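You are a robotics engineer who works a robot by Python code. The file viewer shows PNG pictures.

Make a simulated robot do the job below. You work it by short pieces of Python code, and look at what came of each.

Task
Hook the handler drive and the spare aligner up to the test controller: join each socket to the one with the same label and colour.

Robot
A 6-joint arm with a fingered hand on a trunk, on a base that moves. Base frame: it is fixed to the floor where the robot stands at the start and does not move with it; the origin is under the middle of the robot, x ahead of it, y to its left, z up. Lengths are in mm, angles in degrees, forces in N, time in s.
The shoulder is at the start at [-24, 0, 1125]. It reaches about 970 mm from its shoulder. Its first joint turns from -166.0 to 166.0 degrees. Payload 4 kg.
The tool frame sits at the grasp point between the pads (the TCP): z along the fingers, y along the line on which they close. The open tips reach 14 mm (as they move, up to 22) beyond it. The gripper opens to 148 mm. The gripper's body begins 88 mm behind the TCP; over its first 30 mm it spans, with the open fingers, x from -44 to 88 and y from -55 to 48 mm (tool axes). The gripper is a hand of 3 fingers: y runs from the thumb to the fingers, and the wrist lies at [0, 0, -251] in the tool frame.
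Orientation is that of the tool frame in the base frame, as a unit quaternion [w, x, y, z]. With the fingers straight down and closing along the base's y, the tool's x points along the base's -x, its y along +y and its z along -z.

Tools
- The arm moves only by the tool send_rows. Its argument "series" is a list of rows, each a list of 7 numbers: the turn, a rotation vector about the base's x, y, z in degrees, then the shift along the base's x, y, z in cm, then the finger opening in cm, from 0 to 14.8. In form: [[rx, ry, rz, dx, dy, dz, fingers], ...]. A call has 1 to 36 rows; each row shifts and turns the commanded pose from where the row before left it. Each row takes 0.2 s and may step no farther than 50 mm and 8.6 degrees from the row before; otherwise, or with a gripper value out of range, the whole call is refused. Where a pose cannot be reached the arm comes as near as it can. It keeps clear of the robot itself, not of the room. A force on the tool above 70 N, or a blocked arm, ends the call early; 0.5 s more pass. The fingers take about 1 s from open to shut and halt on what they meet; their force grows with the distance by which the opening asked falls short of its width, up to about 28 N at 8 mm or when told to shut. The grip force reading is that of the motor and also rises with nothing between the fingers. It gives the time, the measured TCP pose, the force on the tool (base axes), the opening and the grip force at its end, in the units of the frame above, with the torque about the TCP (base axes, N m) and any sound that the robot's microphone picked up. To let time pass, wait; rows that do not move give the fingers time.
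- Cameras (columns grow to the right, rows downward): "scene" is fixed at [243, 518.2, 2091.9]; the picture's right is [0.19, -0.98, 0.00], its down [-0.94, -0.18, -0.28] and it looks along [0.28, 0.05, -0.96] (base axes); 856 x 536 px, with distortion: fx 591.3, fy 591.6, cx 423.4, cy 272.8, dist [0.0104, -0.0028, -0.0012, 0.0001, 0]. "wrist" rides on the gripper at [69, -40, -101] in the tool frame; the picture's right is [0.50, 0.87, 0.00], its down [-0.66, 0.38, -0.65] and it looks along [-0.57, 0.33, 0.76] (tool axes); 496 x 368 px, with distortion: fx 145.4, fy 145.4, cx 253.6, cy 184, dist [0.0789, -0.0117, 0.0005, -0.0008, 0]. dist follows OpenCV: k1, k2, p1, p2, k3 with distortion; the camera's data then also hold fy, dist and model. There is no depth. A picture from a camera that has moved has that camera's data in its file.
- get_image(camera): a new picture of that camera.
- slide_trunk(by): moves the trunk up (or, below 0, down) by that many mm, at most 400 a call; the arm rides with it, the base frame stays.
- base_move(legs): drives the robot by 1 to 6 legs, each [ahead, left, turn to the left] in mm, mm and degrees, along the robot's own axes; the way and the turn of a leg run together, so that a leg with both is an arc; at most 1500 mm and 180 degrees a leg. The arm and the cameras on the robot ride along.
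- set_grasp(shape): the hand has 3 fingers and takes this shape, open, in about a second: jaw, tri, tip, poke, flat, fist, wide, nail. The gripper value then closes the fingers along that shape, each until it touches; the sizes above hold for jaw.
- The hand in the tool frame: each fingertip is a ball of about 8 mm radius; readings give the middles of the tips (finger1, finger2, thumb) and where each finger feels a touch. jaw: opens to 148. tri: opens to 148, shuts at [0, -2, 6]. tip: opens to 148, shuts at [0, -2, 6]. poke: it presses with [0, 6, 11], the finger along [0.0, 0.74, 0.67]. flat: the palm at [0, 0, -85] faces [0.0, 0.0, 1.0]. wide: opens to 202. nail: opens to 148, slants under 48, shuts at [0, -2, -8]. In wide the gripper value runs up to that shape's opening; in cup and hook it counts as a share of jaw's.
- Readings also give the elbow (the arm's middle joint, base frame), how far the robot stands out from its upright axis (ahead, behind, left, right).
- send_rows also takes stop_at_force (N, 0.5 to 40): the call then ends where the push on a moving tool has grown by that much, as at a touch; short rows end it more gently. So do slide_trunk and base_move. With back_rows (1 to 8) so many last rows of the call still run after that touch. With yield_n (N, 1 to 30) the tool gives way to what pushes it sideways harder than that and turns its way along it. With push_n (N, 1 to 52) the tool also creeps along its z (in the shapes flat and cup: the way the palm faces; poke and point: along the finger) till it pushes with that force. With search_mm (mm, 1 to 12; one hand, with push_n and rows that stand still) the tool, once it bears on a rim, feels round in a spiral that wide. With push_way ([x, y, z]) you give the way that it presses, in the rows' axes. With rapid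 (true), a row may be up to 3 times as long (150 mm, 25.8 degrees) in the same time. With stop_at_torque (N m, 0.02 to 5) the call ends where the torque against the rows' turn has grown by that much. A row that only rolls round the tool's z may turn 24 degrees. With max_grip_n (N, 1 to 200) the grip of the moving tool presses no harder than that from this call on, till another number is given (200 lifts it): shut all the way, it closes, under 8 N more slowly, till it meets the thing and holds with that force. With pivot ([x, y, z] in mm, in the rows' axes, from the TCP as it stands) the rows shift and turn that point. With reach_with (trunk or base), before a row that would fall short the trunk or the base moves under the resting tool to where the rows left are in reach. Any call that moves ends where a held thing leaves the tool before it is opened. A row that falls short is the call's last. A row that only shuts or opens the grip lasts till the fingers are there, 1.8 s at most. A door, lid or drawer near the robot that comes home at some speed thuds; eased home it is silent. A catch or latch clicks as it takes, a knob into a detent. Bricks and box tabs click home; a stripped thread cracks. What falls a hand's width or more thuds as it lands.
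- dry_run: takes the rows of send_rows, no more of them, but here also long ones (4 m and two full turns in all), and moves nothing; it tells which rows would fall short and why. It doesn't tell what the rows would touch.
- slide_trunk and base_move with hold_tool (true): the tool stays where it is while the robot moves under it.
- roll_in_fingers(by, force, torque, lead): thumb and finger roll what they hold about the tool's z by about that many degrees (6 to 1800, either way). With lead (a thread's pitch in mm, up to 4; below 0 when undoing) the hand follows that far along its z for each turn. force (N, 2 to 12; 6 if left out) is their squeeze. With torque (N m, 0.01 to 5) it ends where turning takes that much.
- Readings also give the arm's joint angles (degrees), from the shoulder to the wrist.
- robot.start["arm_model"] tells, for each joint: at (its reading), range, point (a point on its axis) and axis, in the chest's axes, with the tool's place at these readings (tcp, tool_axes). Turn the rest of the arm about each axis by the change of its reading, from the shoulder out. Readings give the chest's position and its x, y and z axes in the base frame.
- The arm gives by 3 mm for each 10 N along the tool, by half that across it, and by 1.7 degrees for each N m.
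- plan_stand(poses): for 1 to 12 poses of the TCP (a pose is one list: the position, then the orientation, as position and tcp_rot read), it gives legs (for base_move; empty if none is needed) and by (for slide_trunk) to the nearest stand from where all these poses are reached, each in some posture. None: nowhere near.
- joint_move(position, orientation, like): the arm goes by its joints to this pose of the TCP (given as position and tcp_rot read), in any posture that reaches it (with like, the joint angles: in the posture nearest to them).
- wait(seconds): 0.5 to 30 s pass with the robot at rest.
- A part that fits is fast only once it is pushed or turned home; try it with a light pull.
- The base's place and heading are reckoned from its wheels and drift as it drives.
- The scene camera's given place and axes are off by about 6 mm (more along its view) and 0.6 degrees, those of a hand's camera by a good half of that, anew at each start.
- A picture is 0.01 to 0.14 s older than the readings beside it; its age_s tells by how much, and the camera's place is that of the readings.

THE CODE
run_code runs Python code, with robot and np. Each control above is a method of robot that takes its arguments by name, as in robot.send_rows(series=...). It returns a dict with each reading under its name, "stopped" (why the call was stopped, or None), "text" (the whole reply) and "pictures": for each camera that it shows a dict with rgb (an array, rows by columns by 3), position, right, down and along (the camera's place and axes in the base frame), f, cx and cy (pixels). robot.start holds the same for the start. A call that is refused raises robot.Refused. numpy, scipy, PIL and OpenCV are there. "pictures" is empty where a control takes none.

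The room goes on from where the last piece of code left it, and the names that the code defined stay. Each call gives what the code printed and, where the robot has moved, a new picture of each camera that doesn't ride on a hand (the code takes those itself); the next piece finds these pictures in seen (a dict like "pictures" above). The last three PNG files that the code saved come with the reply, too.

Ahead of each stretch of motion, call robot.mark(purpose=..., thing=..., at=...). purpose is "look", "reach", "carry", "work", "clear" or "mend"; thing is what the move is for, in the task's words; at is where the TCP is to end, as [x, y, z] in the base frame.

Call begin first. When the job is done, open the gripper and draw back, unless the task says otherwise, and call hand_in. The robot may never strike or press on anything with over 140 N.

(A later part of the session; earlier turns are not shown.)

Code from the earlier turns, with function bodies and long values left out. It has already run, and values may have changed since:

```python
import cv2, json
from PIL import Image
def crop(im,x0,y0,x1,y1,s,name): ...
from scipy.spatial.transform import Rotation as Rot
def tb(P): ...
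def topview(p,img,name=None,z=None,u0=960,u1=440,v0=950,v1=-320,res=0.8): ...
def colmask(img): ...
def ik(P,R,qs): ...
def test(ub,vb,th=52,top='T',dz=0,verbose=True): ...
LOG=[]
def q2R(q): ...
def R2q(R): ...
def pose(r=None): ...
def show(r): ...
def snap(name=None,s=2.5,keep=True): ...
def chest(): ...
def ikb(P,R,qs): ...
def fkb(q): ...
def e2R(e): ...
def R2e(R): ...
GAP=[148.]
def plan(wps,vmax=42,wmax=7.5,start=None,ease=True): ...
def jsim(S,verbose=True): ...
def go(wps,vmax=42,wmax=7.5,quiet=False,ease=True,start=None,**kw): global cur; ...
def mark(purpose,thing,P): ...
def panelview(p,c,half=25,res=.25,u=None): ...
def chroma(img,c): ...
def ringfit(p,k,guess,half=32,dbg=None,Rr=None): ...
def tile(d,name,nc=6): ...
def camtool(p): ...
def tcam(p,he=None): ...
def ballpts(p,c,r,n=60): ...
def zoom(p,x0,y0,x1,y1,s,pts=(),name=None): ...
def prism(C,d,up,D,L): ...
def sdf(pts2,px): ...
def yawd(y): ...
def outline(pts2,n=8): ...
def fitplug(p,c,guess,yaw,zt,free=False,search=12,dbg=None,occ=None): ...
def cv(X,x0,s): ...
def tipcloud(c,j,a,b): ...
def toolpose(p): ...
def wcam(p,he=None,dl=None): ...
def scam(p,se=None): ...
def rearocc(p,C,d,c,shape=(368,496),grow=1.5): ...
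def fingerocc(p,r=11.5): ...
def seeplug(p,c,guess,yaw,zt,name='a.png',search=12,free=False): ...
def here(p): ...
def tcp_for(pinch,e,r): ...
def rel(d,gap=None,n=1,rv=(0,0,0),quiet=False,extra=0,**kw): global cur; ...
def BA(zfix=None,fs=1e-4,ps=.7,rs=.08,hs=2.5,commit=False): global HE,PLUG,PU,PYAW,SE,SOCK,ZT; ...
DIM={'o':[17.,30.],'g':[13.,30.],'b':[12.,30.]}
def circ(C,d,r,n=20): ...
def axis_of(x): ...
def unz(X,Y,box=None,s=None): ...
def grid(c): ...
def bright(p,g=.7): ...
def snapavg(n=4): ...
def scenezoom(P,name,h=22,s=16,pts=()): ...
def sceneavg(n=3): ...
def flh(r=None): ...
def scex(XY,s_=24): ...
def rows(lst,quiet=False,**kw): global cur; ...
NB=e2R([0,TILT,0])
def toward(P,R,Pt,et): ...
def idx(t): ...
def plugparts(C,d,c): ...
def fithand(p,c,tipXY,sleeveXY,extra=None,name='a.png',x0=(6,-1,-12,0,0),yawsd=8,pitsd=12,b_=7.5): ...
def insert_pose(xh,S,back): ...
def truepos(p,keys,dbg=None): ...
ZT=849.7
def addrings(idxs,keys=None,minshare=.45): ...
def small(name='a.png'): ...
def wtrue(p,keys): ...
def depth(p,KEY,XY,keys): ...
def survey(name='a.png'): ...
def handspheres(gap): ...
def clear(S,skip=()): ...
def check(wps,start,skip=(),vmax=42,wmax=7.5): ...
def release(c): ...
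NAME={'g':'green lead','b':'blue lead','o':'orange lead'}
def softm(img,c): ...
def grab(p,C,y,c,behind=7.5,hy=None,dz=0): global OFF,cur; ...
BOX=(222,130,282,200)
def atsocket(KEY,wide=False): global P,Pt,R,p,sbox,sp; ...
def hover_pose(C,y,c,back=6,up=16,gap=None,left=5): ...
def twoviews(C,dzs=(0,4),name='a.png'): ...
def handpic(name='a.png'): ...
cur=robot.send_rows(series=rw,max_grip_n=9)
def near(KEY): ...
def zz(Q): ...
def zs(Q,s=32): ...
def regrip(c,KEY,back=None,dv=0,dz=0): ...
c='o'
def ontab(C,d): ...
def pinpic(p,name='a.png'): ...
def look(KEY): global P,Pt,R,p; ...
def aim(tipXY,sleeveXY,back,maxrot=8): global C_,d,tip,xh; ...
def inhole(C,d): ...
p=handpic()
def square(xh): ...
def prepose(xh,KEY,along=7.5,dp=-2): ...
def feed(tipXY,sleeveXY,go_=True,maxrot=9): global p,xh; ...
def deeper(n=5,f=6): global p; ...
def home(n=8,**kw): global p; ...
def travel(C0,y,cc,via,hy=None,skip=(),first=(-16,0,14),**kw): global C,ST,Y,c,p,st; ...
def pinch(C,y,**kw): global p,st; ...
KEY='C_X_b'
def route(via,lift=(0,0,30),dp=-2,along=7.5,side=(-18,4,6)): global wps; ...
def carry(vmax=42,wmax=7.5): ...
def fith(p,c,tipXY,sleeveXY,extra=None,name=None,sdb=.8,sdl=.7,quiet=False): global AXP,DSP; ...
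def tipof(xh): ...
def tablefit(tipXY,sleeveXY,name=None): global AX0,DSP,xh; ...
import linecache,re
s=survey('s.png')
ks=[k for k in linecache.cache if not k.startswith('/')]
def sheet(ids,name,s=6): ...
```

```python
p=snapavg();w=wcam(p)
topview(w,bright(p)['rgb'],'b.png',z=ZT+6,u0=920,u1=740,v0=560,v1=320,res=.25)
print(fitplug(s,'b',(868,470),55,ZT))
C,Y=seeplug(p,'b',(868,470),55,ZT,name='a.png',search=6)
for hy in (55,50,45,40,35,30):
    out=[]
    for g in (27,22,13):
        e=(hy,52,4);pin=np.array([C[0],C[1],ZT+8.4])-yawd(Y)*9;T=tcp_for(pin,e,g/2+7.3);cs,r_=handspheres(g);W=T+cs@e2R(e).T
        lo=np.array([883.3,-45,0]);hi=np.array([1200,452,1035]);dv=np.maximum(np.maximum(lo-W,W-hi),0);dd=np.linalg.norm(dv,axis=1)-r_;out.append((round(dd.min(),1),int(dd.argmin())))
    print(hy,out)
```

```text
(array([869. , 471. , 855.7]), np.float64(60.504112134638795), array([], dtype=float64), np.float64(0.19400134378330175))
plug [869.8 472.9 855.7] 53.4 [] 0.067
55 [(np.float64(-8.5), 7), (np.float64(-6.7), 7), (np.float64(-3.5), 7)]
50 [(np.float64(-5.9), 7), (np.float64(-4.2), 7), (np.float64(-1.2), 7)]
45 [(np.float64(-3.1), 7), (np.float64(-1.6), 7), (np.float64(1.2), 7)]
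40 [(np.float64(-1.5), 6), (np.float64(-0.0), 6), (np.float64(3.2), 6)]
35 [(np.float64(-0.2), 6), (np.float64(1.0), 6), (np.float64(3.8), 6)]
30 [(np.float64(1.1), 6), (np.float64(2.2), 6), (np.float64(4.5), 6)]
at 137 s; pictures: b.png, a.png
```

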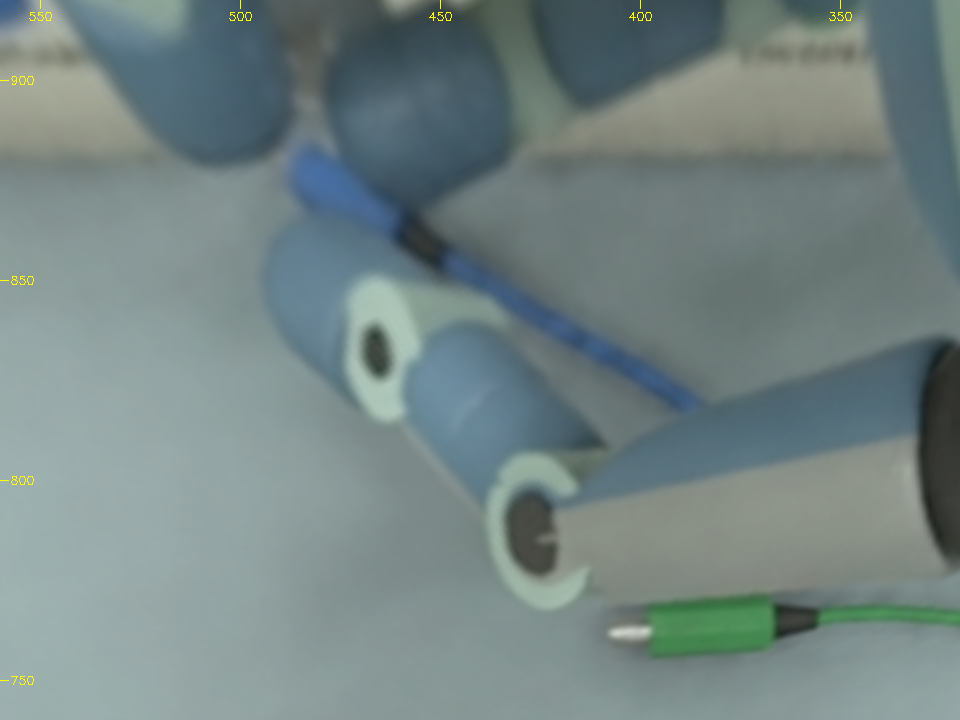

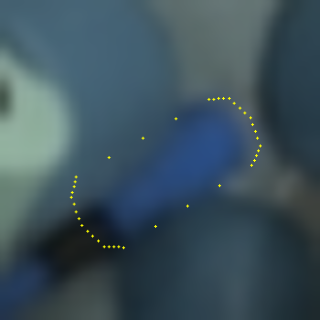

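```python
GT,GR=52.,4.
def grab(p,C,y,c,behind=7.5,hy=None,left=0,press=3.2,F=7.5,ask=None,purpose='reach'):
    global cur
    gap=GAP[0];e=(y if hy is None else hy,GT,GR);pin=np.array([C[0],C[1],ZT+8.4])-yawd(y)*behind+yawd(y+90)*left
    rc=(DIM[c][0]/2+7)/.866;ask=ask or DIM[c][0]+4
    Pg=tcp_for(pin,e,gap/2+7.3);Pc=tcp_for(pin,e,rc);Pg[:2]=Pc[:2]
    rw,S_=plan([(Pg+[0,0,5],e,gap),(Pg,e,gap,.6)],9,3,start=here(p),ease=False)
    h=Pc[2]-Pg[2]
    rw+=[[0,0,0,0,0,float(h/20),gap/10],[0,0,0,0,0,float(h/20-press/20),ask/10],[0,0,0,0,0,-press/20,ask/10],[0,0,0,0,0,0,ask/10]]
    mark(purpose,NAME[c],Pc);cur=robot.send_rows(series=rw,max_grip_n=F);GAP[0]=ask;show(cur);flh()
    return Pc-[0,0,press],e2R(e)      # the commanded pose
C0=np.array([869.5,472.5,855.7])
e=(42,GT,GR);Ph=tcp_for(np.array([C0[0],C0[1],ZT+9+16])-yawd(53)*14+yawd(143)*5,e,18.3)
wps=[(Ph+[-12,-8,22],(48,GT,3),22),(Ph,e,22,.7)];st=pose();j,cl=check(wps,st)
mark('mend',NAME[c],Ph);go(wps,30,start=st)
p=snapavg();C,Y=seeplug(p,c,C0,53,ZT,name='a.png',search=3)
topview(wcam(p),bright(p)['rgb'],'b.png',z=ZT+6,u0=910,u1=810,v0=520,v1=400,res=.125);crop(p['rgb'],150,60,400,260,4,'w.png')
```

```text
6 rows; joint step,err,min q5,q 9.0 0.0 34.0 [ -4.  44.  99. -65. -34.  98.] {'panel': 2, 'table': 14, 'plugs': 172}
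t 138.5 P [857.9 461.5 885.7] F [-0.9  0.3 -0.6] T [0.01, 0.02, 0.01] gap 21.5 gf 0.1 stop None 
  tips [[16.5, 9.6, 5.7], [-15.3, 8.8, 5.9], [-0.1, -18.7, 5.7]] q [-4.2, 44.6, 0.0, 99.4, -65.4, -33.8, 97.9] {"joints allow a turn about the tool's z of": [70.0, -270.0]}
plug [868.7 470.2 855.7] 58.7 [] 0.068
at 138 s; pictures: scene, a.png, b.png, w.png
```

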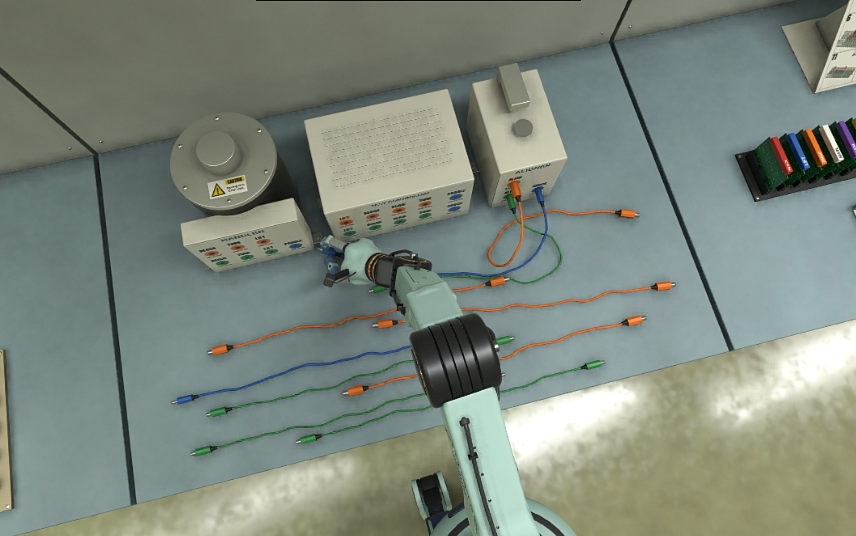

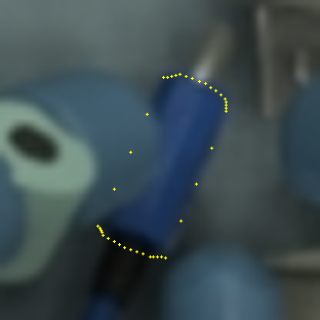

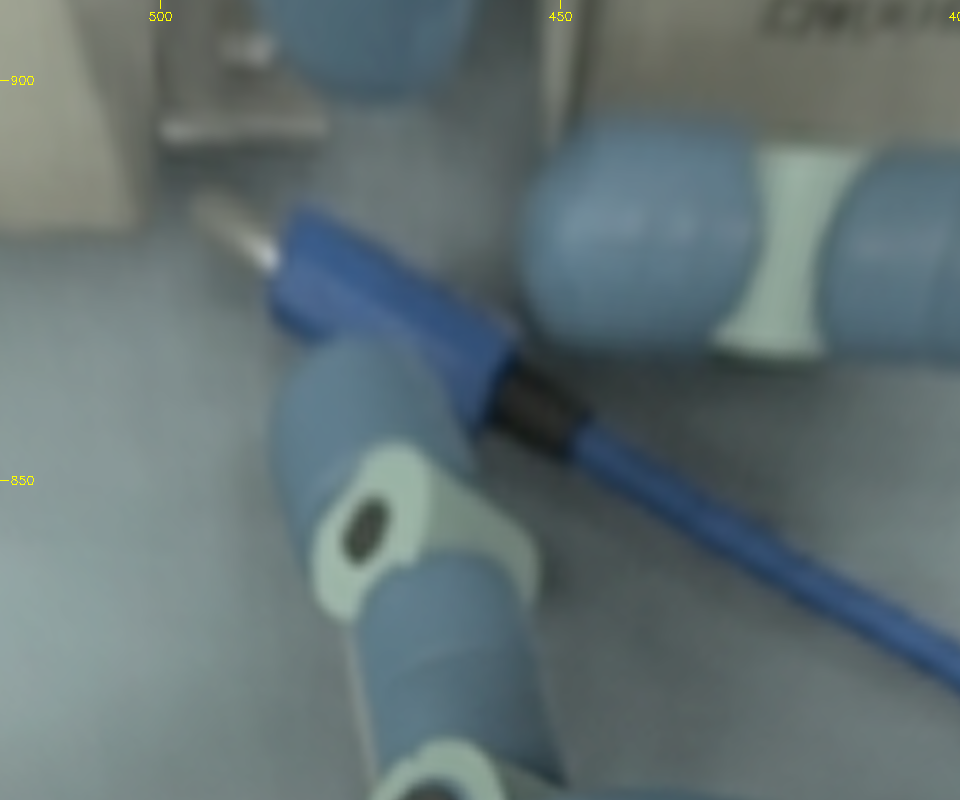

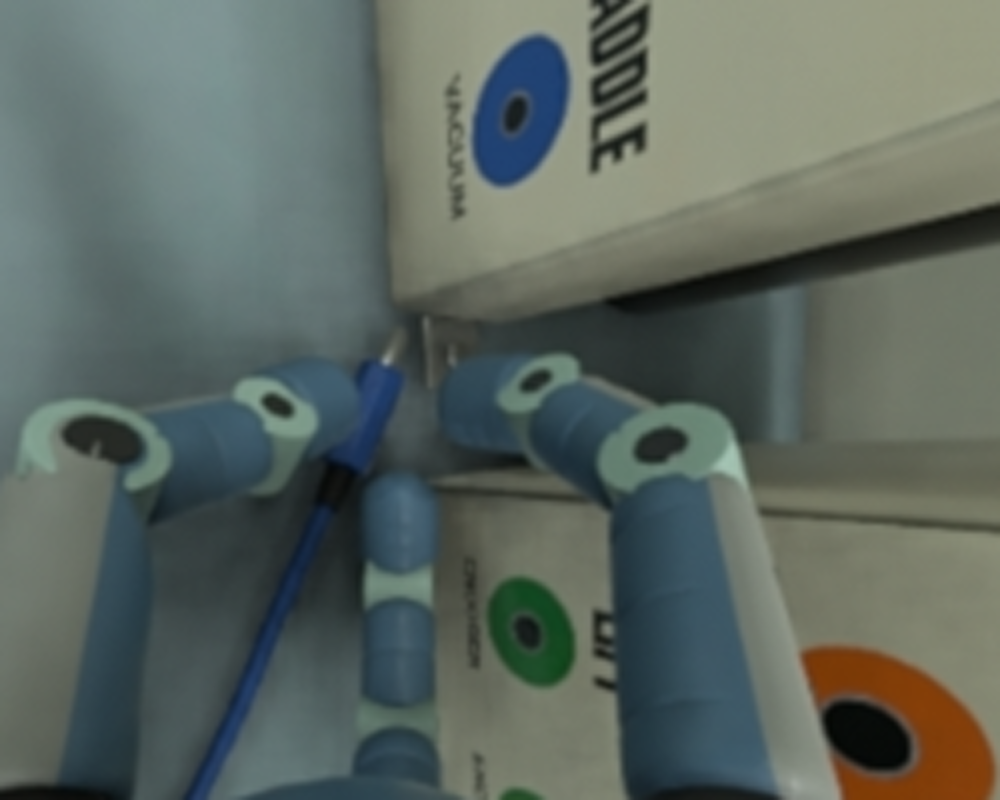

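```python
st=grab(p,C,Y,c,behind=7,hy=43,left=3.6,ask=14,purpose='mend');p=handpic()
```

```text
t 140.3 P [861.5 468.4 867.3] F [-0.8  0.8  4.8] T [0.05, 0.02, 0.02] gap 16.9 gf 8.1 stop None 
  tips [[8.5, 4.6, 2.5], [-11.0, 8.9, 5.3], [0.5, -14.4, 5.6]] q [-4.3, 47.6, 0.0, 97.3, -64.9, -35.0, 96.8] {'touch': [None, [-10.0, 2.4, 4.9], [-3.9, -11.8, 9.9]], "joints allow a turn about the tool's z of": [70.0, -270.0]}
tips flh [array([7.8, 0.3, 6.2]), array([  1.2, -13.2,  -7.2]), array([ 0.4, 12.7, -8.8])] touch [None, array([-0.6, -7.1, -8.9]), array([  2.3,   8.3, -13.4])]
at 140 s; pictures: scene, a.png
```

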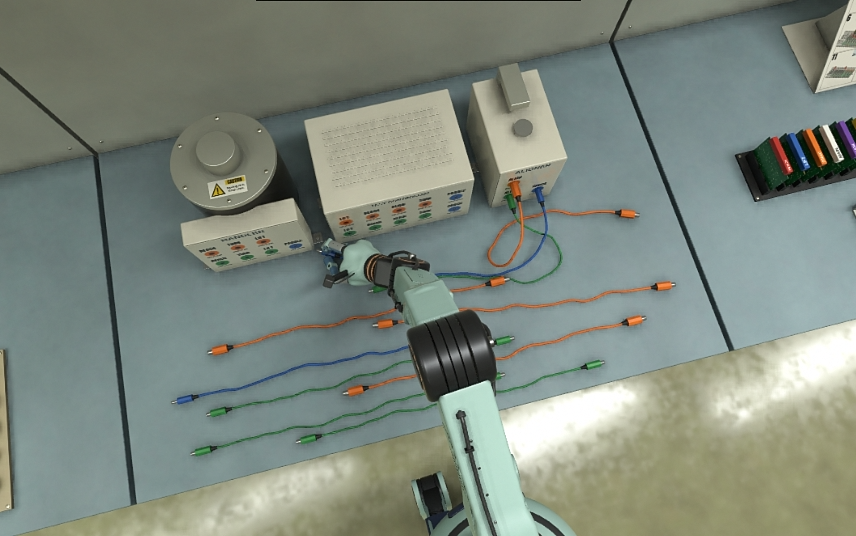

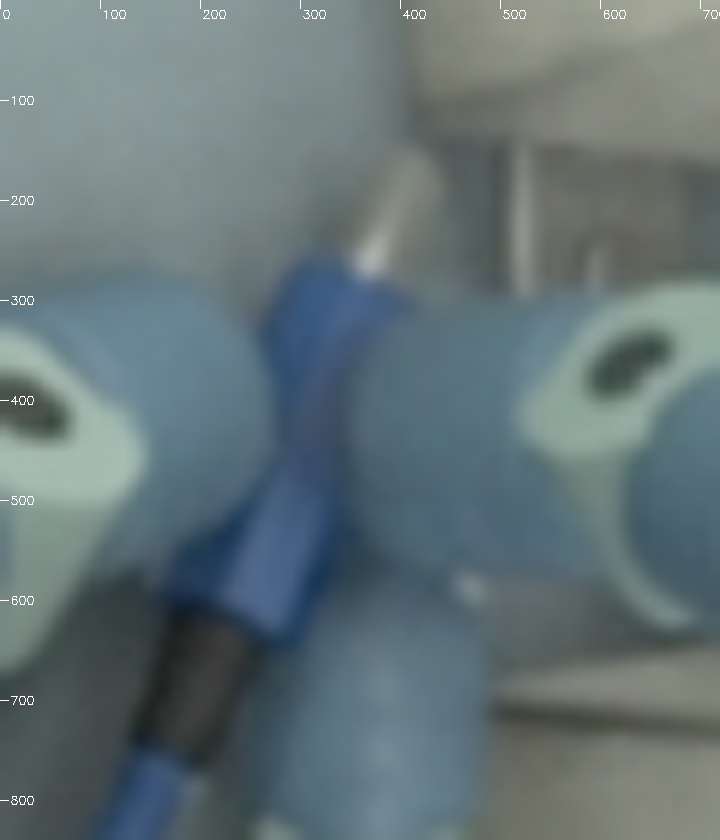

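```python
e=(60,GT,5.5);Pn=st[0]+[-22,-26,0]
mark('mend',NAME[c],Pn)
go([(st[0]+[-12,-10,1.5],(48,GT,4.5),14),(Pn+[0,0,1.5],e,14)],20,6,start=st,quiet=True)
rows([([0,0,-2.3],14),([0,0,0],14)]);st=(Pn-[0,0,.8],e2R(e));p=handpic()
```

```text
t 142.5 P [841.  441.8 865.7] F [0.9 1.9 7.3] T [0.01, 0.0, 0.0] gap 16.2 gf 6.2 stop None 
  tips [[9.4, 4.8, 3.9], [-10.5, 8.9, 3.6], [0.5, -14.4, 5.6]] q [2.2, 50.1, 0.0, 90.5, -93.4, -46.6, 108.4] {'touch': [None, [-9.1, 3.3, 6.1], [-4.0, -10.1, 7.2]], "joints allow a turn about the tool's z of": [60.0, -280.0]}
tips flh [array([9.5, 0.5, 6.1]), array([  0.1, -13. ,  -5.9]), array([ 0.4, 12.7, -8.8])] touch [None, array([ 1.1, -7.4, -8.6]), array([  0.6,   6.7, -11.1])]
at 142 s; pictures: scene, a.png
```

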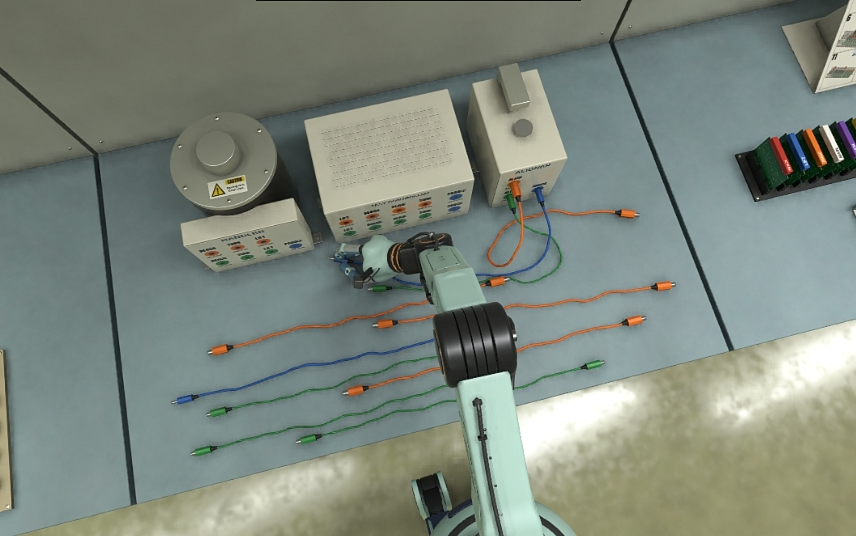

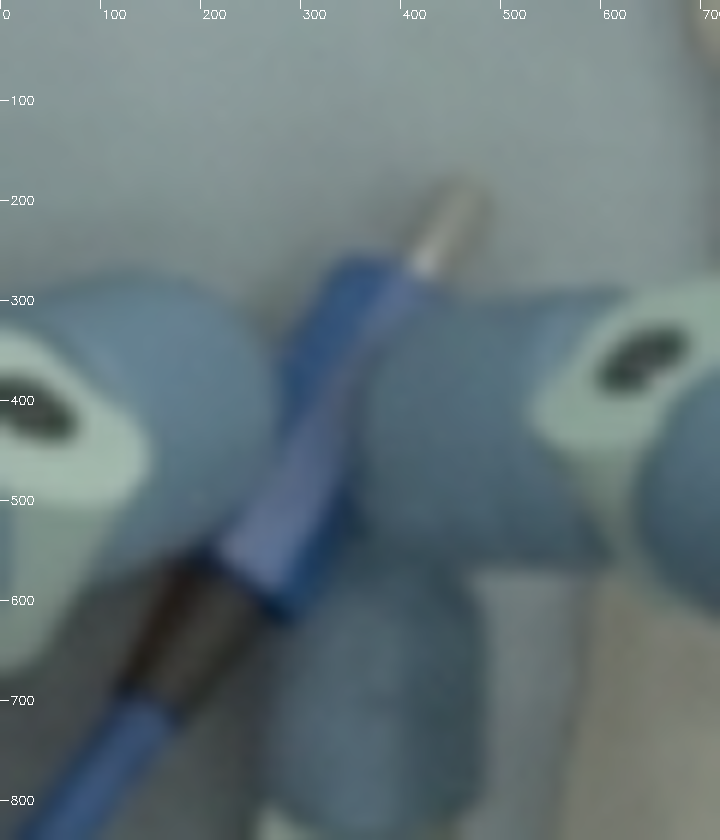

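```python
tablefit((458,213),(150,705));GAP[0]=10
j,cl=route([(822,335,925,38),(826,240,925,10)],lift=(-3,-10,20),dp=-1,side=(-10,10,3))
mark('carry',NAME[c],wps[-1][0]);go(wps,42,8,start=st,max_grip_n=7.5);flh();look(KEY)
```

```text
centre [  8.8   0.3 -10.1] yaw,pitch [5.9 0.3] dSP 0.2 nose [ 34.4   3.  -10. ] axis at pinch [ -0.6 -10.1] from rear 6.5 res [-0.   0.   0.  -0.1 -0.   0.2  0.6  0.   0.1 -0.   0. ]
[842.7 190.4 914.8] [-5.9 53.7  0. ]
13 rows; joint step,err,min q5,q 14.0 0.0 33.0 [  9.  36. 116.  -6. -33.  64.] {'panel': 19, 'table': 4, 'plugs': 81}
t 144.2 P [824.3 333.1 925.7] F [0.3 0.3 0.8] T [0.02, 0.01, -0.04] gap 12.2 gf 4.7 stop stopped in row 7: the held thing left the tool; the commanded pose is now the measured one 
  tips [[7.3, 3.6, 3.6], [-6.8, 4.0, 2.6], [0.0, -10.0, 3.2]] q [9.6, 36.5, 0.0, 110.5, -68.5, -41.5, 92.3] {"joints allow a turn about the tool's z of": [80.0, -260.0], 'stopped in row 7': 'the held thing left the tool; the commanded pose is now the measured one'}
tips flh [array([7.8, 0.5, 4.3]), array([-0.3, -6.9, -4.7]), array([-0.5,  8.7, -5.9])] touch []
true [824.3 332.6 925.4] [0. 0. 0.] [] []
at 144 s; pictures: scene, a.png
```

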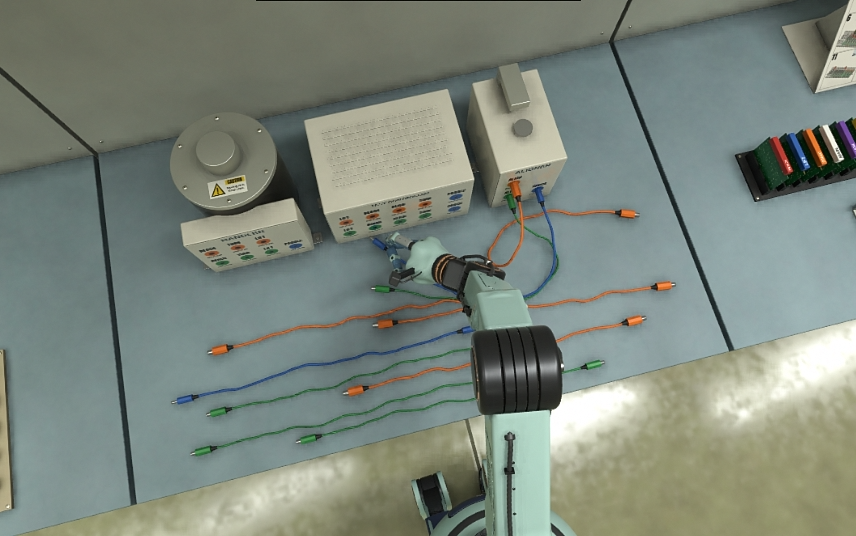

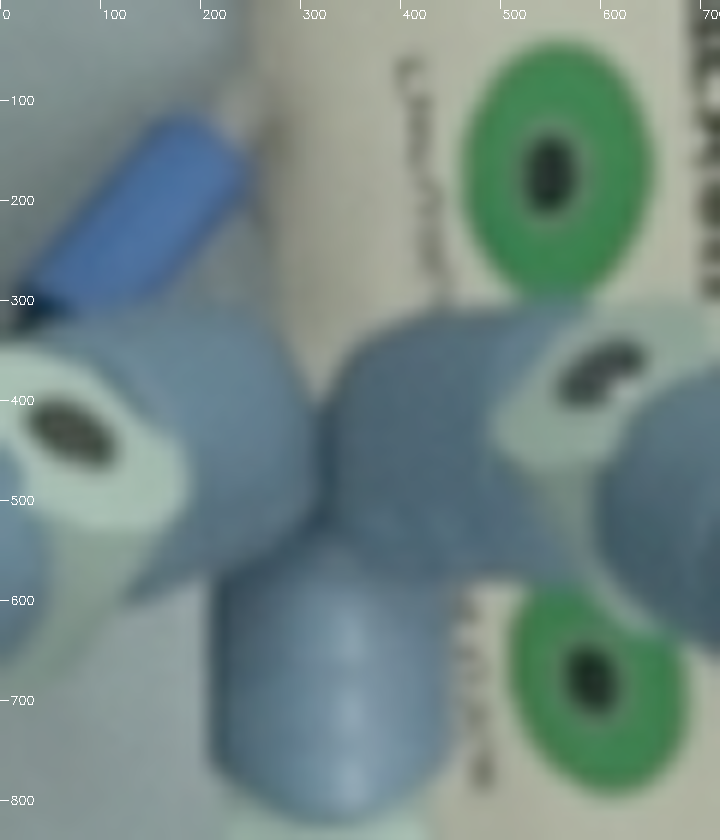

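```python
s=survey('s.png');p=snapavg();crop(bright(p)['rgb'],0,0,496,368,2.5,'w.png')
topview(wcam(p),bright(p)['rgb'],'b.png',z=ZT+5,u0=900,u1=620,v0=480,v1=60,res=.4)
```

```text
at 144 s; pictures: s.png, w.png, b.png
```

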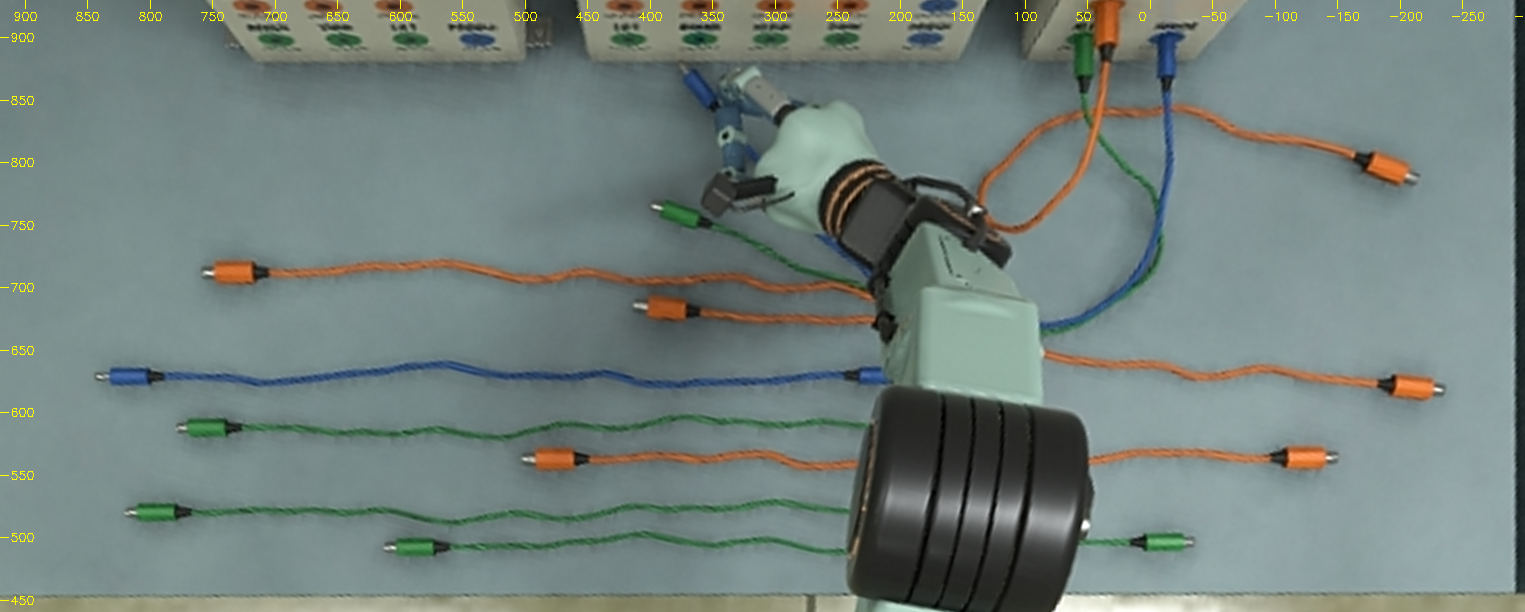

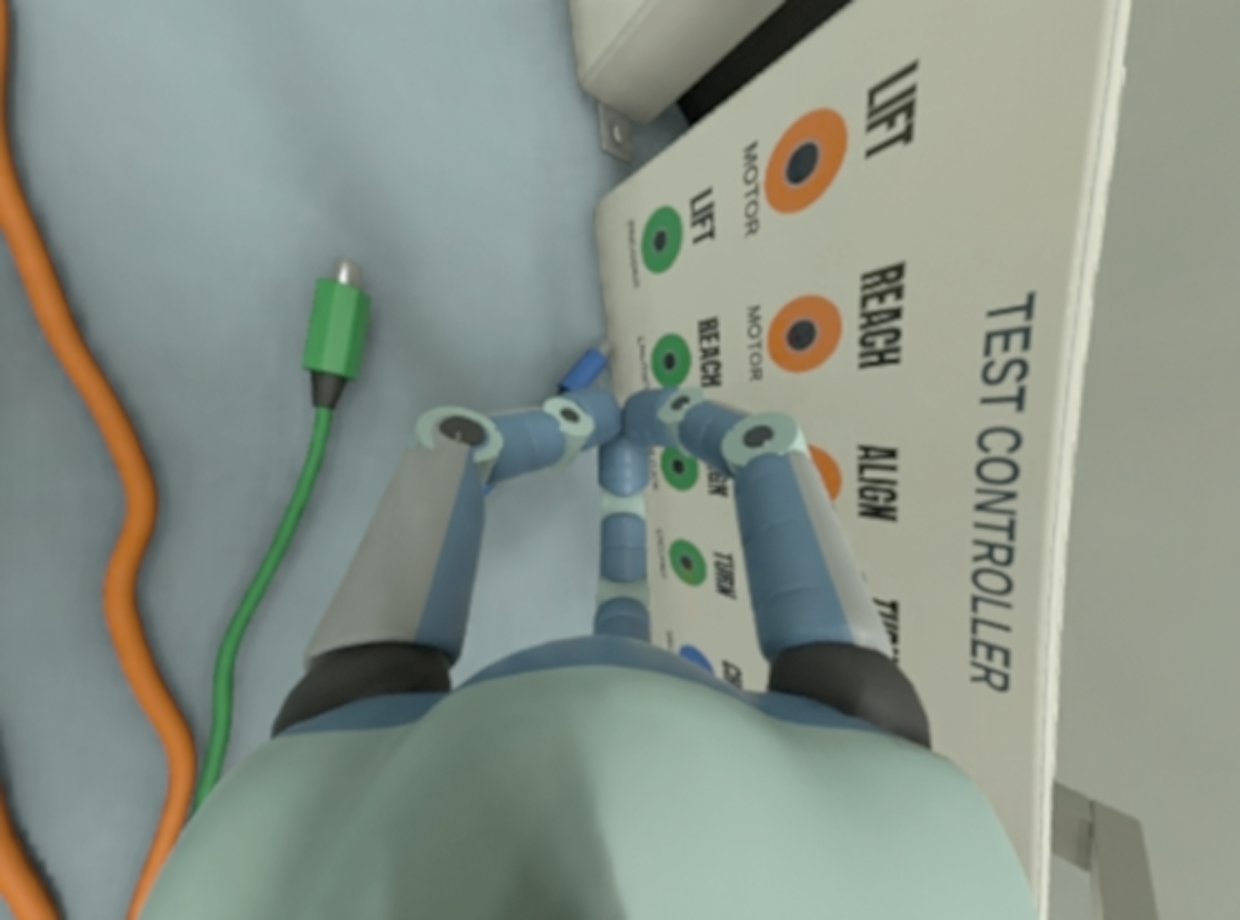

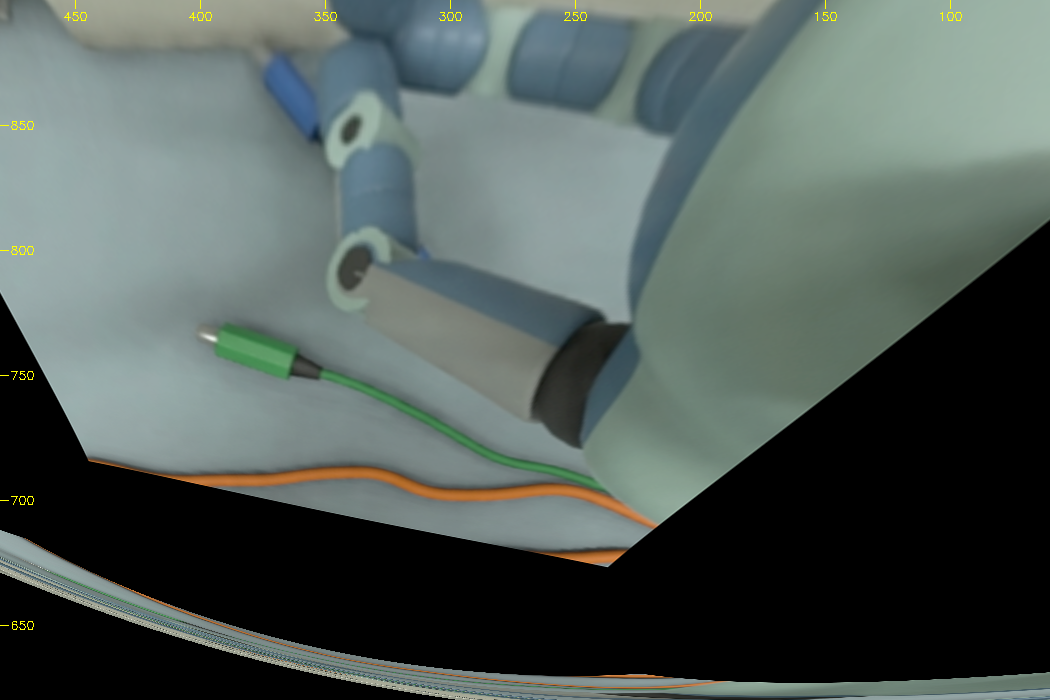

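```python
print(fitplug(s,'b',(859,364),38,ZT))
C0=np.array([858.5,363.5,855.7]);GR=4.5
e=(38,GT,GR);Ph=tcp_for(np.array([C0[0],C0[1],ZT+9+16])-yawd(38)*14+yawd(128)*3,e,20.3)
st=pose();wps=[(Ph,e,26)];j,cl=check(wps,st)
mark('mend',NAME[c],Ph);go(wps,25,start=st)
p=snapavg();C,Y=seeplug(p,c,C0,38,ZT,name='a.png',search=6)
```

```text
(array([859.4, 359.8, 855.7]), np.float64(38.79585986686591), array([], dtype=float64), np.float64(0.09402786040040055))
3 rows; joint step,err,min q5,q 4.0 0.0 39.0 [  7.  43. 104. -70. -39.  98.] {'panel': 11, 'table': 14, 'plugs': 160}
t 145.5 P [847.4 355.4 887. ] F [-0.1 -0.2 -0.5] T [0.06, 0.02, 0.01] gap 26.4 gf 0.2 stop None 
  tips [[17.6, 10.0, 6.0], [-18.3, 9.4, 6.0], [-0.6, -20.9, 6.9]] q [6.6, 42.9, 0.0, 103.5, -70.2, -38.9, 97.7] {"joints allow a turn about the tool's z of": [70.0, -270.0]}
plug [859.3 359.5 855.7] 38.0 [] 0.046
at 145 s; pictures: scene, a.png
```

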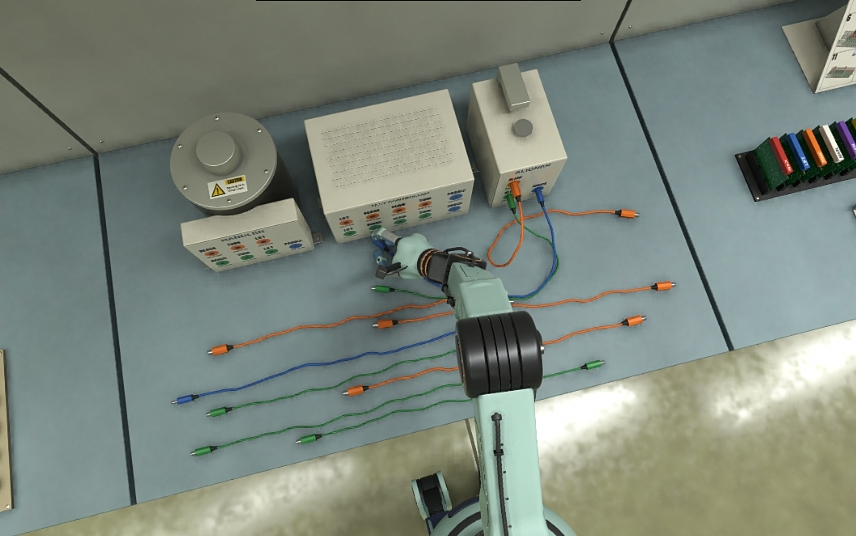

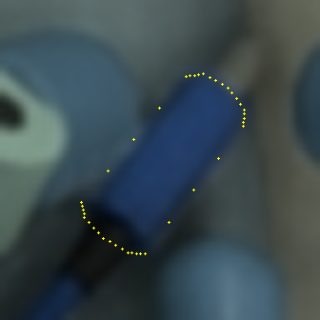

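```python
st=grab(p,C,Y,c,behind=6.5,ask=10,press=1.5,F=8,purpose='mend');z=st[0][2]+.8
if cur['grasp_force']>2:
    wps=[((836,325,z),(33,GT,GR),10),((826,250,z),(18,GT,GR),10),((826,182,z),(0,GT,GR),10)]
    mark('carry',NAME[c],wps[-1][0]);go(wps,24,5,start=st);flh();st=(np.array(wps[-1][0]),e2R(wps[-1][1]))
    p=handpic();s=survey('s.png')
```

```text
t 147.3 P [854.5 358.2 866.7] F [-1.1  0.6  2.9] T [0.05, 0.03, 0.04] gap 15.9 gf 8.5 stop None 
  tips [[4.9, 3.1, 2.5], [-9.8, 9.1, 5.3], [0.1, -14.0, 5.1]] q [6.5, 46.3, 0.0, 100.6, -70.1, -39.3, 97.2] {'touch': [[2.7, 3.0, 10.0], [-7.1, 2.8, 4.6], [-3.1, -10.0, 6.9]], "joints allow a turn about the tool's z of": [70.0, -270.0]}
tips flh [array([ 5.5, -0.2,  3.1]), array([  1.9, -12.8,  -6.3]), array([-0.1, 12.2, -8.6])] touch [array([10.3, -1.2, -3. ]), array([ 0.8, -6. , -6.6]), array([  0.9,   7.1, -10.3])]
t 149.8 P [826.2 182.9 865.9] F [0.3 1.4 2.5] T [0.02, -0.05, 0.0] gap 13.9 gf 7.9 stop None 
  tips [[5.1, 2.9, 2.2], [-10.2, 8.0, 5.7], [0.1, -14.0, 5.1]] q [14.4, 41.6, 0.0, 115.0, -24.8, -37.8, 76.2] {'touch': [[1.3, 3.5, 11.2], [-8.2, 3.2, 6.0], [-3.2, -11.1, 6.4]], "joints allow a turn about the tool's z of": [90.0, -250.0]}
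tips flh [array([5.3, 0. , 3.4]), array([  1.6, -12. ,  -7.3]), array([-0.1, 12.2, -8.6])] touch [array([10.7, -2.4, -4.4]), array([ 1.5, -6.9, -8. ]), array([  0.1,   8. , -10.5])]
at 150 s; pictures: scene, a.png, s.png
```

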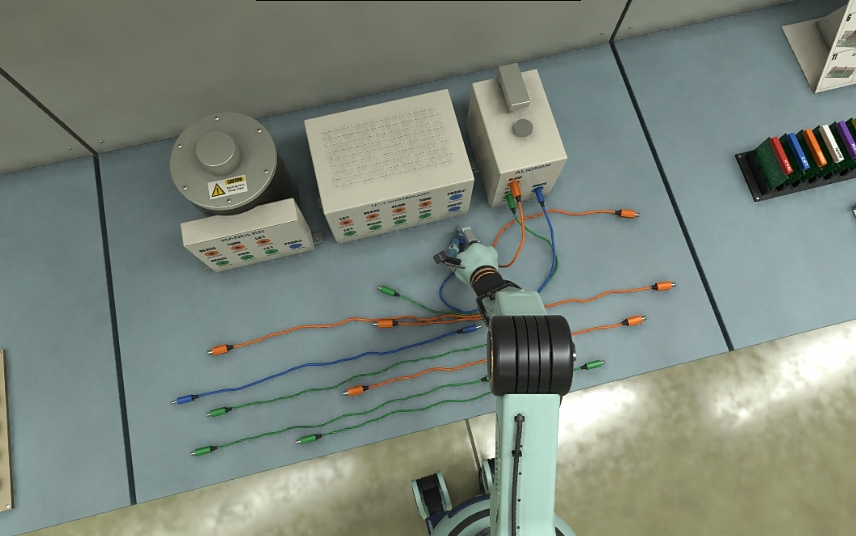

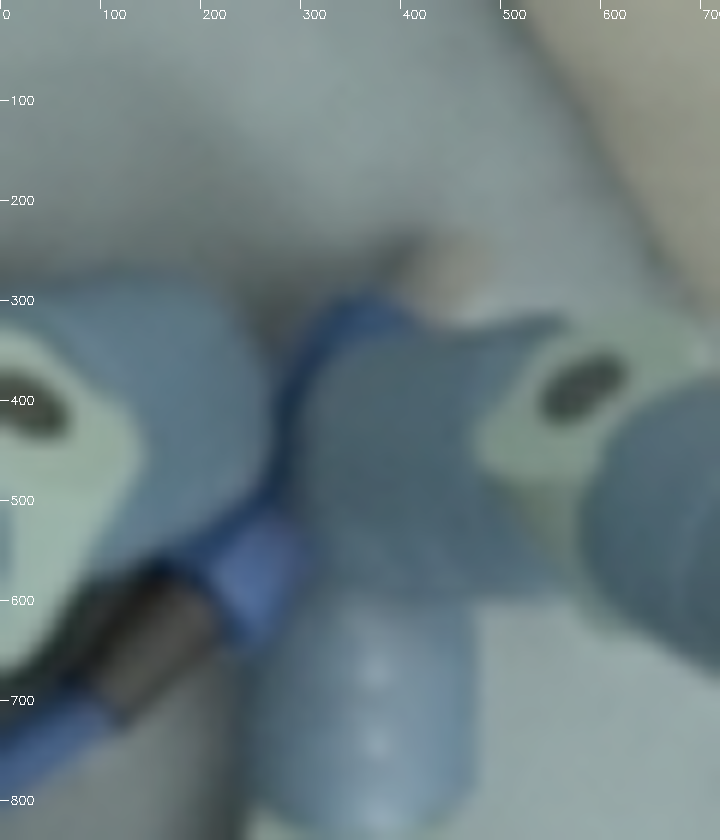

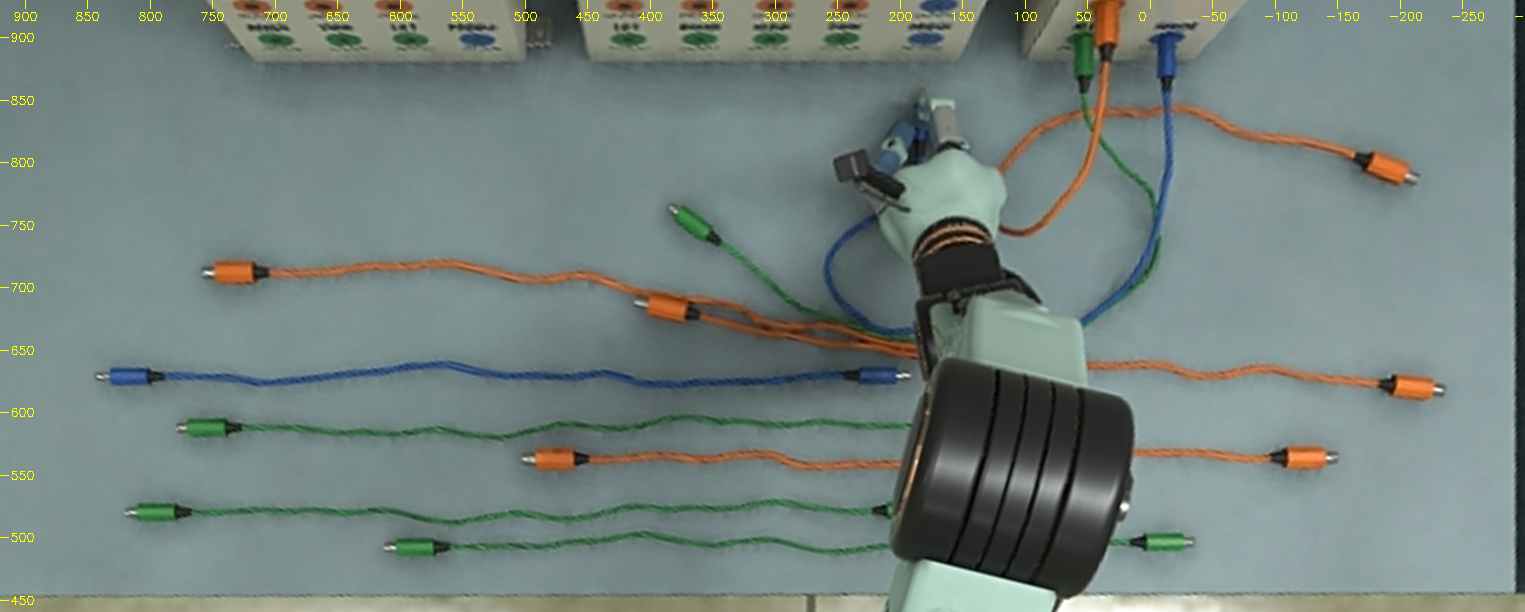

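```python
np.set_printoptions(linewidth=200)
for i,q in enumerate(LOG):
    r=q['state']
    if r.get('touch') and sum(t is not None for t in r['touch'])>=2 and (i==0 or LOG[i-1]['state'] is not r):
        tp=[NB@np.array(t) for t in r['fingertips']];P_,R_=pose(r)
        print(i,'z',(P_[2]-ZT).round(),'gf',r['grasp_force'],'gap',r['finger_gap'],'w',(tp[2][1]-tp[1][1]).round(1),*[None if t is None else (NB@np.array(t)-a).round(1) for t,a in zip(r['touch'],tp)])
sheet([8,9,10,16],'a.png');sheet([17,18,23,29],'b.png')
```

```text
8 z 22.0 gf 8.1 gap 18.6 w 25.2 None [-1.3  6.6 -2. ] [ 1.4 -5.  -2.3]
9 z 22.0 gf 13.9 gap 15.8 w 21.5 [ 3.4 -0.5 -6.8] [ 1.7  5.2 -3.3] [ 1.1 -4.  -1.5]
10 z 44.0 gf 13.6 gap 15.0 w 21.5 [ 2.1  2.4 -5.9] [ 2.8  5.  -5. ] [ 0.9 -4.6 -1.7]
16 z 19.0 gf 8.8 gap 14.5 w 24.0 [ 3.4 -1.4 -8.1] [-2.6  5.4 -1.3] [ 2.  -4.2  0.7]
17 z 65.0 gf 5.5 gap 13.8 w 22.3 None [-0.3  5.7 -3.2] [-0.1 -4.7 -1. ]
18 z 61.0 gf 2.5 gap 11.7 w 22.6 None [-0.8  5.8 -2.2] [ 0.3 -4.7 -1.7]
22 z 20.0 gf 2.9 gap 23.3 w 28.4 None [ 1.1  7.1 -0.2] [-0.1 -7.2  0.2]
23 z 59.0 gf 3.3 gap 19.1 w 27.0 None [-1.5  5.7 -0.8] [ 0.8 -7.2  0.6]
27 z 21.0 gf 9.1 gap 11.3 w 22.0 [ 3.4 -1.9 -6.9] [ 1.9  3.7 -4.6] [ 0.6 -5.  -2. ]
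28 z 20.0 gf 3.8 gap 19.4 w 27.3 None [-0.8  5.9 -1.5] [-1.7 -6.8 -1. ]
29 z 60.0 gf 3.6 gap 16.2 w 25.0 None [-0.7  4.7 -0.7] [-0.6 -5.9 -2.1]
32 z 19.0 gf 4.4 gap 15.6 w 26.8 None [-1.   7.1 -1.2] [ 0.5 -5.4  0.2]
33 z 17.0 gf 2.1 gap 14.8 w 26.0 None [-0.9  2.  -5. ] [ 2.9 -2.6 -6.1]
34 z 57.0 gf 7.1 gap 14.3 w 24.6 [ 4.5 -2.9 -7.8] [-0.8  4.3 -1.2] [ 1.1 -5.7 -0.2]
35 z 62.0 gf 7.4 gap 14.3 w 24.2 [ 4.4 -2.6 -7.9] [-0.3  4.3  0.1] [ 1.7 -5.6  0.3]
36 z 61.0 gf 7.5 gap 14.4 w 24.2 [ 2.6 -1.6 -7.3] [-0.2  4.8 -0.1] [ 1.7 -4.9 -0.8]
37 z 62.0 gf 7.3 gap 14.8 w 25.6 [ 2.5  0.8 -7.6] [-1.2  5.7  1. ] [ 1.  -6.5 -0.5]
38 z 63.0 gf 7.4 gap 13.9 w 25.6 [ 3.8  0.7 -7. ] [-0.6  4.3 -0. ] [ 0.  -6.5 -0.8]
39 z 62.0 gf 10.7 gap 14.5 w 24.8 [ 5.1  0.8 -8. ] [-0.9  5.9  0.2] [ 0.5 -5.5 -0.5]
41 z 53.0 gf 6.7 gap 10.0 w 20.0 [ 0.3  0.3 -7. ] [1.6 6.8 1.4] [ 2.2 -6.6  2.7]
42 z 56.0 gf 11.3 gap 10.5 w 16.8 [ 5.8  0.2 -7.5] [0.3 2.9 2.2] [ 2.1 -4.6  0.6]
44 z 18.0 gf 6.4 gap 14.2 w 24.2 None [ 0.7  6.9 -0.1] [ 1.8 -4.1 -4.9]
45 z 59.0 gf 3.2 gap 14.3 w 23.7 None [ 0.8  4.9 -0.8] [-1.3 -5.8 -1.1]
49 z 19.0 gf 5.2 gap 13.8 w 24.8 [ 0.3 -0.7 -6.6] [ 0.9  5.  -0.6] [ 0.8 -5.7  0.1]
50 z 59.0 gf 6.7 gap 13.1 w 24.2 [-1.7 -0.9 -7. ] [-0.4  5.9 -0.8] [ 0.4 -6.1  0.5]
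51 z 58.0 gf 6.2 gap 13.1 w 24.2 [-1.3 -0.8 -5.8] [0.3 5.2 0.3] [ 0.4 -6.2  0.5]
52 z 58.0 gf 7.5 gap 12.6 w 24.2 [-1.  -0.5 -6.4] [0.3 5.4 0. ] [ 0.3 -5.8 -1.5]
53 z 61.0 gf 6.5 gap 12.7 w 23.3 [-1.7 -1.5 -7.2] [ 0.2  6.  -0.4] [-0.6 -5.2 -0.6]
54 z 60.0 gf 8.3 gap 12.6 w 24.0 [ 0.1 -0.5 -7.7] [-0.2  4.8 -0.4] [-0.7 -5.3  0.3]
55 z 61.0 gf 9.9 gap 12.8 w 24.0 [-1.  -1.8 -6.9] [ 0.   6.  -1.3] [-0.4 -5.8 -0.2]
56 z 62.0 gf 13.8 gap 13.6 w 23.2 [ 3.3 -4.  -6.1] [-0.5  4.8  0.7] [-1.7 -4.6  0.4]
57 z 51.0 gf 5.5 gap 11.5 w 19.7 None [4.3 5.1 1.6] [ 0.5 -6.2  4.1]
58 z 55.0 gf 12.4 gap 11.5 w 16.6 [ 6.3  2.  -7. ] [2.6 4.5 1.8] [ 0.2 -3.   2.4]
61 z 18.0 gf 1.4 gap 18.9 w 29.2 None [ 1.5  3.9 -3. ] [ 3.4 -2.4 -6.1]
62 z 17.0 gf 7.3 gap 18.6 w 27.4 [ 5.8 -1.1 -8.6] [-0.1  5.5  1. ] [ 1.7 -4.9 -1.5]
63 z 121.0 gf 3.0 gap 17.6 w 29.8 None [-1.8  6.2  1.4] [-0.4 -7.1  0.2]
64 z 125.0 gf 3.7 gap 16.3 w 29.7 None [-1.   7.3 -1. ] [ 0.8 -7.1  1.5]
65 z 124.0 gf 2.8 gap 15.8 w 22.9 None [1.1 2.4 0. ] [-0.4 -3.3 -0.8]
66 z 125.0 gf 3.0 gap 15.3 w 22.9 None [0.3 2.6 0.9] [ 0.9 -3.1 -0.3]
67 z 128.0 gf 2.4 gap 15.4 w 22.9 None [ 1.5  2.1 -0.5] [-1.4 -3.3 -1.4]
68 z 124.0 gf 12.2 gap 14.1 w 20.6 [ 2.6 -0.  -6.3] [ 3.9  2.2 -3.5] [ 0.2 -2.4  0.7]
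69 z 126.0 gf 8.7 gap 13.6 w 23.3 [ 0.9 -0.2 -6. ] [ 3.1  3.6 -3.5] [ 0.5 -2.5  0.2]
70 z 125.0 gf 9.8 gap 13.3 w 22.1 [ 1.7  0.6 -7.2] [ 2.6  2.3 -5. ] [ 0.4 -2.2  0.6]
71 z 117.0 gf 4.9 gap 11.2 w 19.2 [ 5.3  4.2 -6.9] [3.5 2.9 1.3] [ 3.  -4.2  3.1]
72 z 118.0 gf 5.0 gap 12.4 w 18.7 [ 5.   1.2 -6.1] [4.2 1.8 1. ] [ 3.2 -1.5  2.4]
74 z 17.0 gf 9.7 gap 15.2 w 22.6 [ 4.  -2.3 -6.2] [-1.2  4.1 -1.9] [ 0.  -4.5 -1. ]
78 z 18.0 gf 8.1 gap 16.9 w 25.9 None [-1.8  6.1 -1.7] [ 1.9 -4.5 -4.6]
79 z 16.0 gf 6.2 gap 16.2 w 25.7 None [ 1.   5.5 -2.8] [ 0.2 -6.  -2.4]
83 z 16.0 gf 7.9 gap 13.9 w 24.2 [ 5.4 -2.4 -7.8] [-0.2  5.2 -0.7] [ 0.2 -4.2 -1.9]
at 150 s; pictures: a.png, b.png
```

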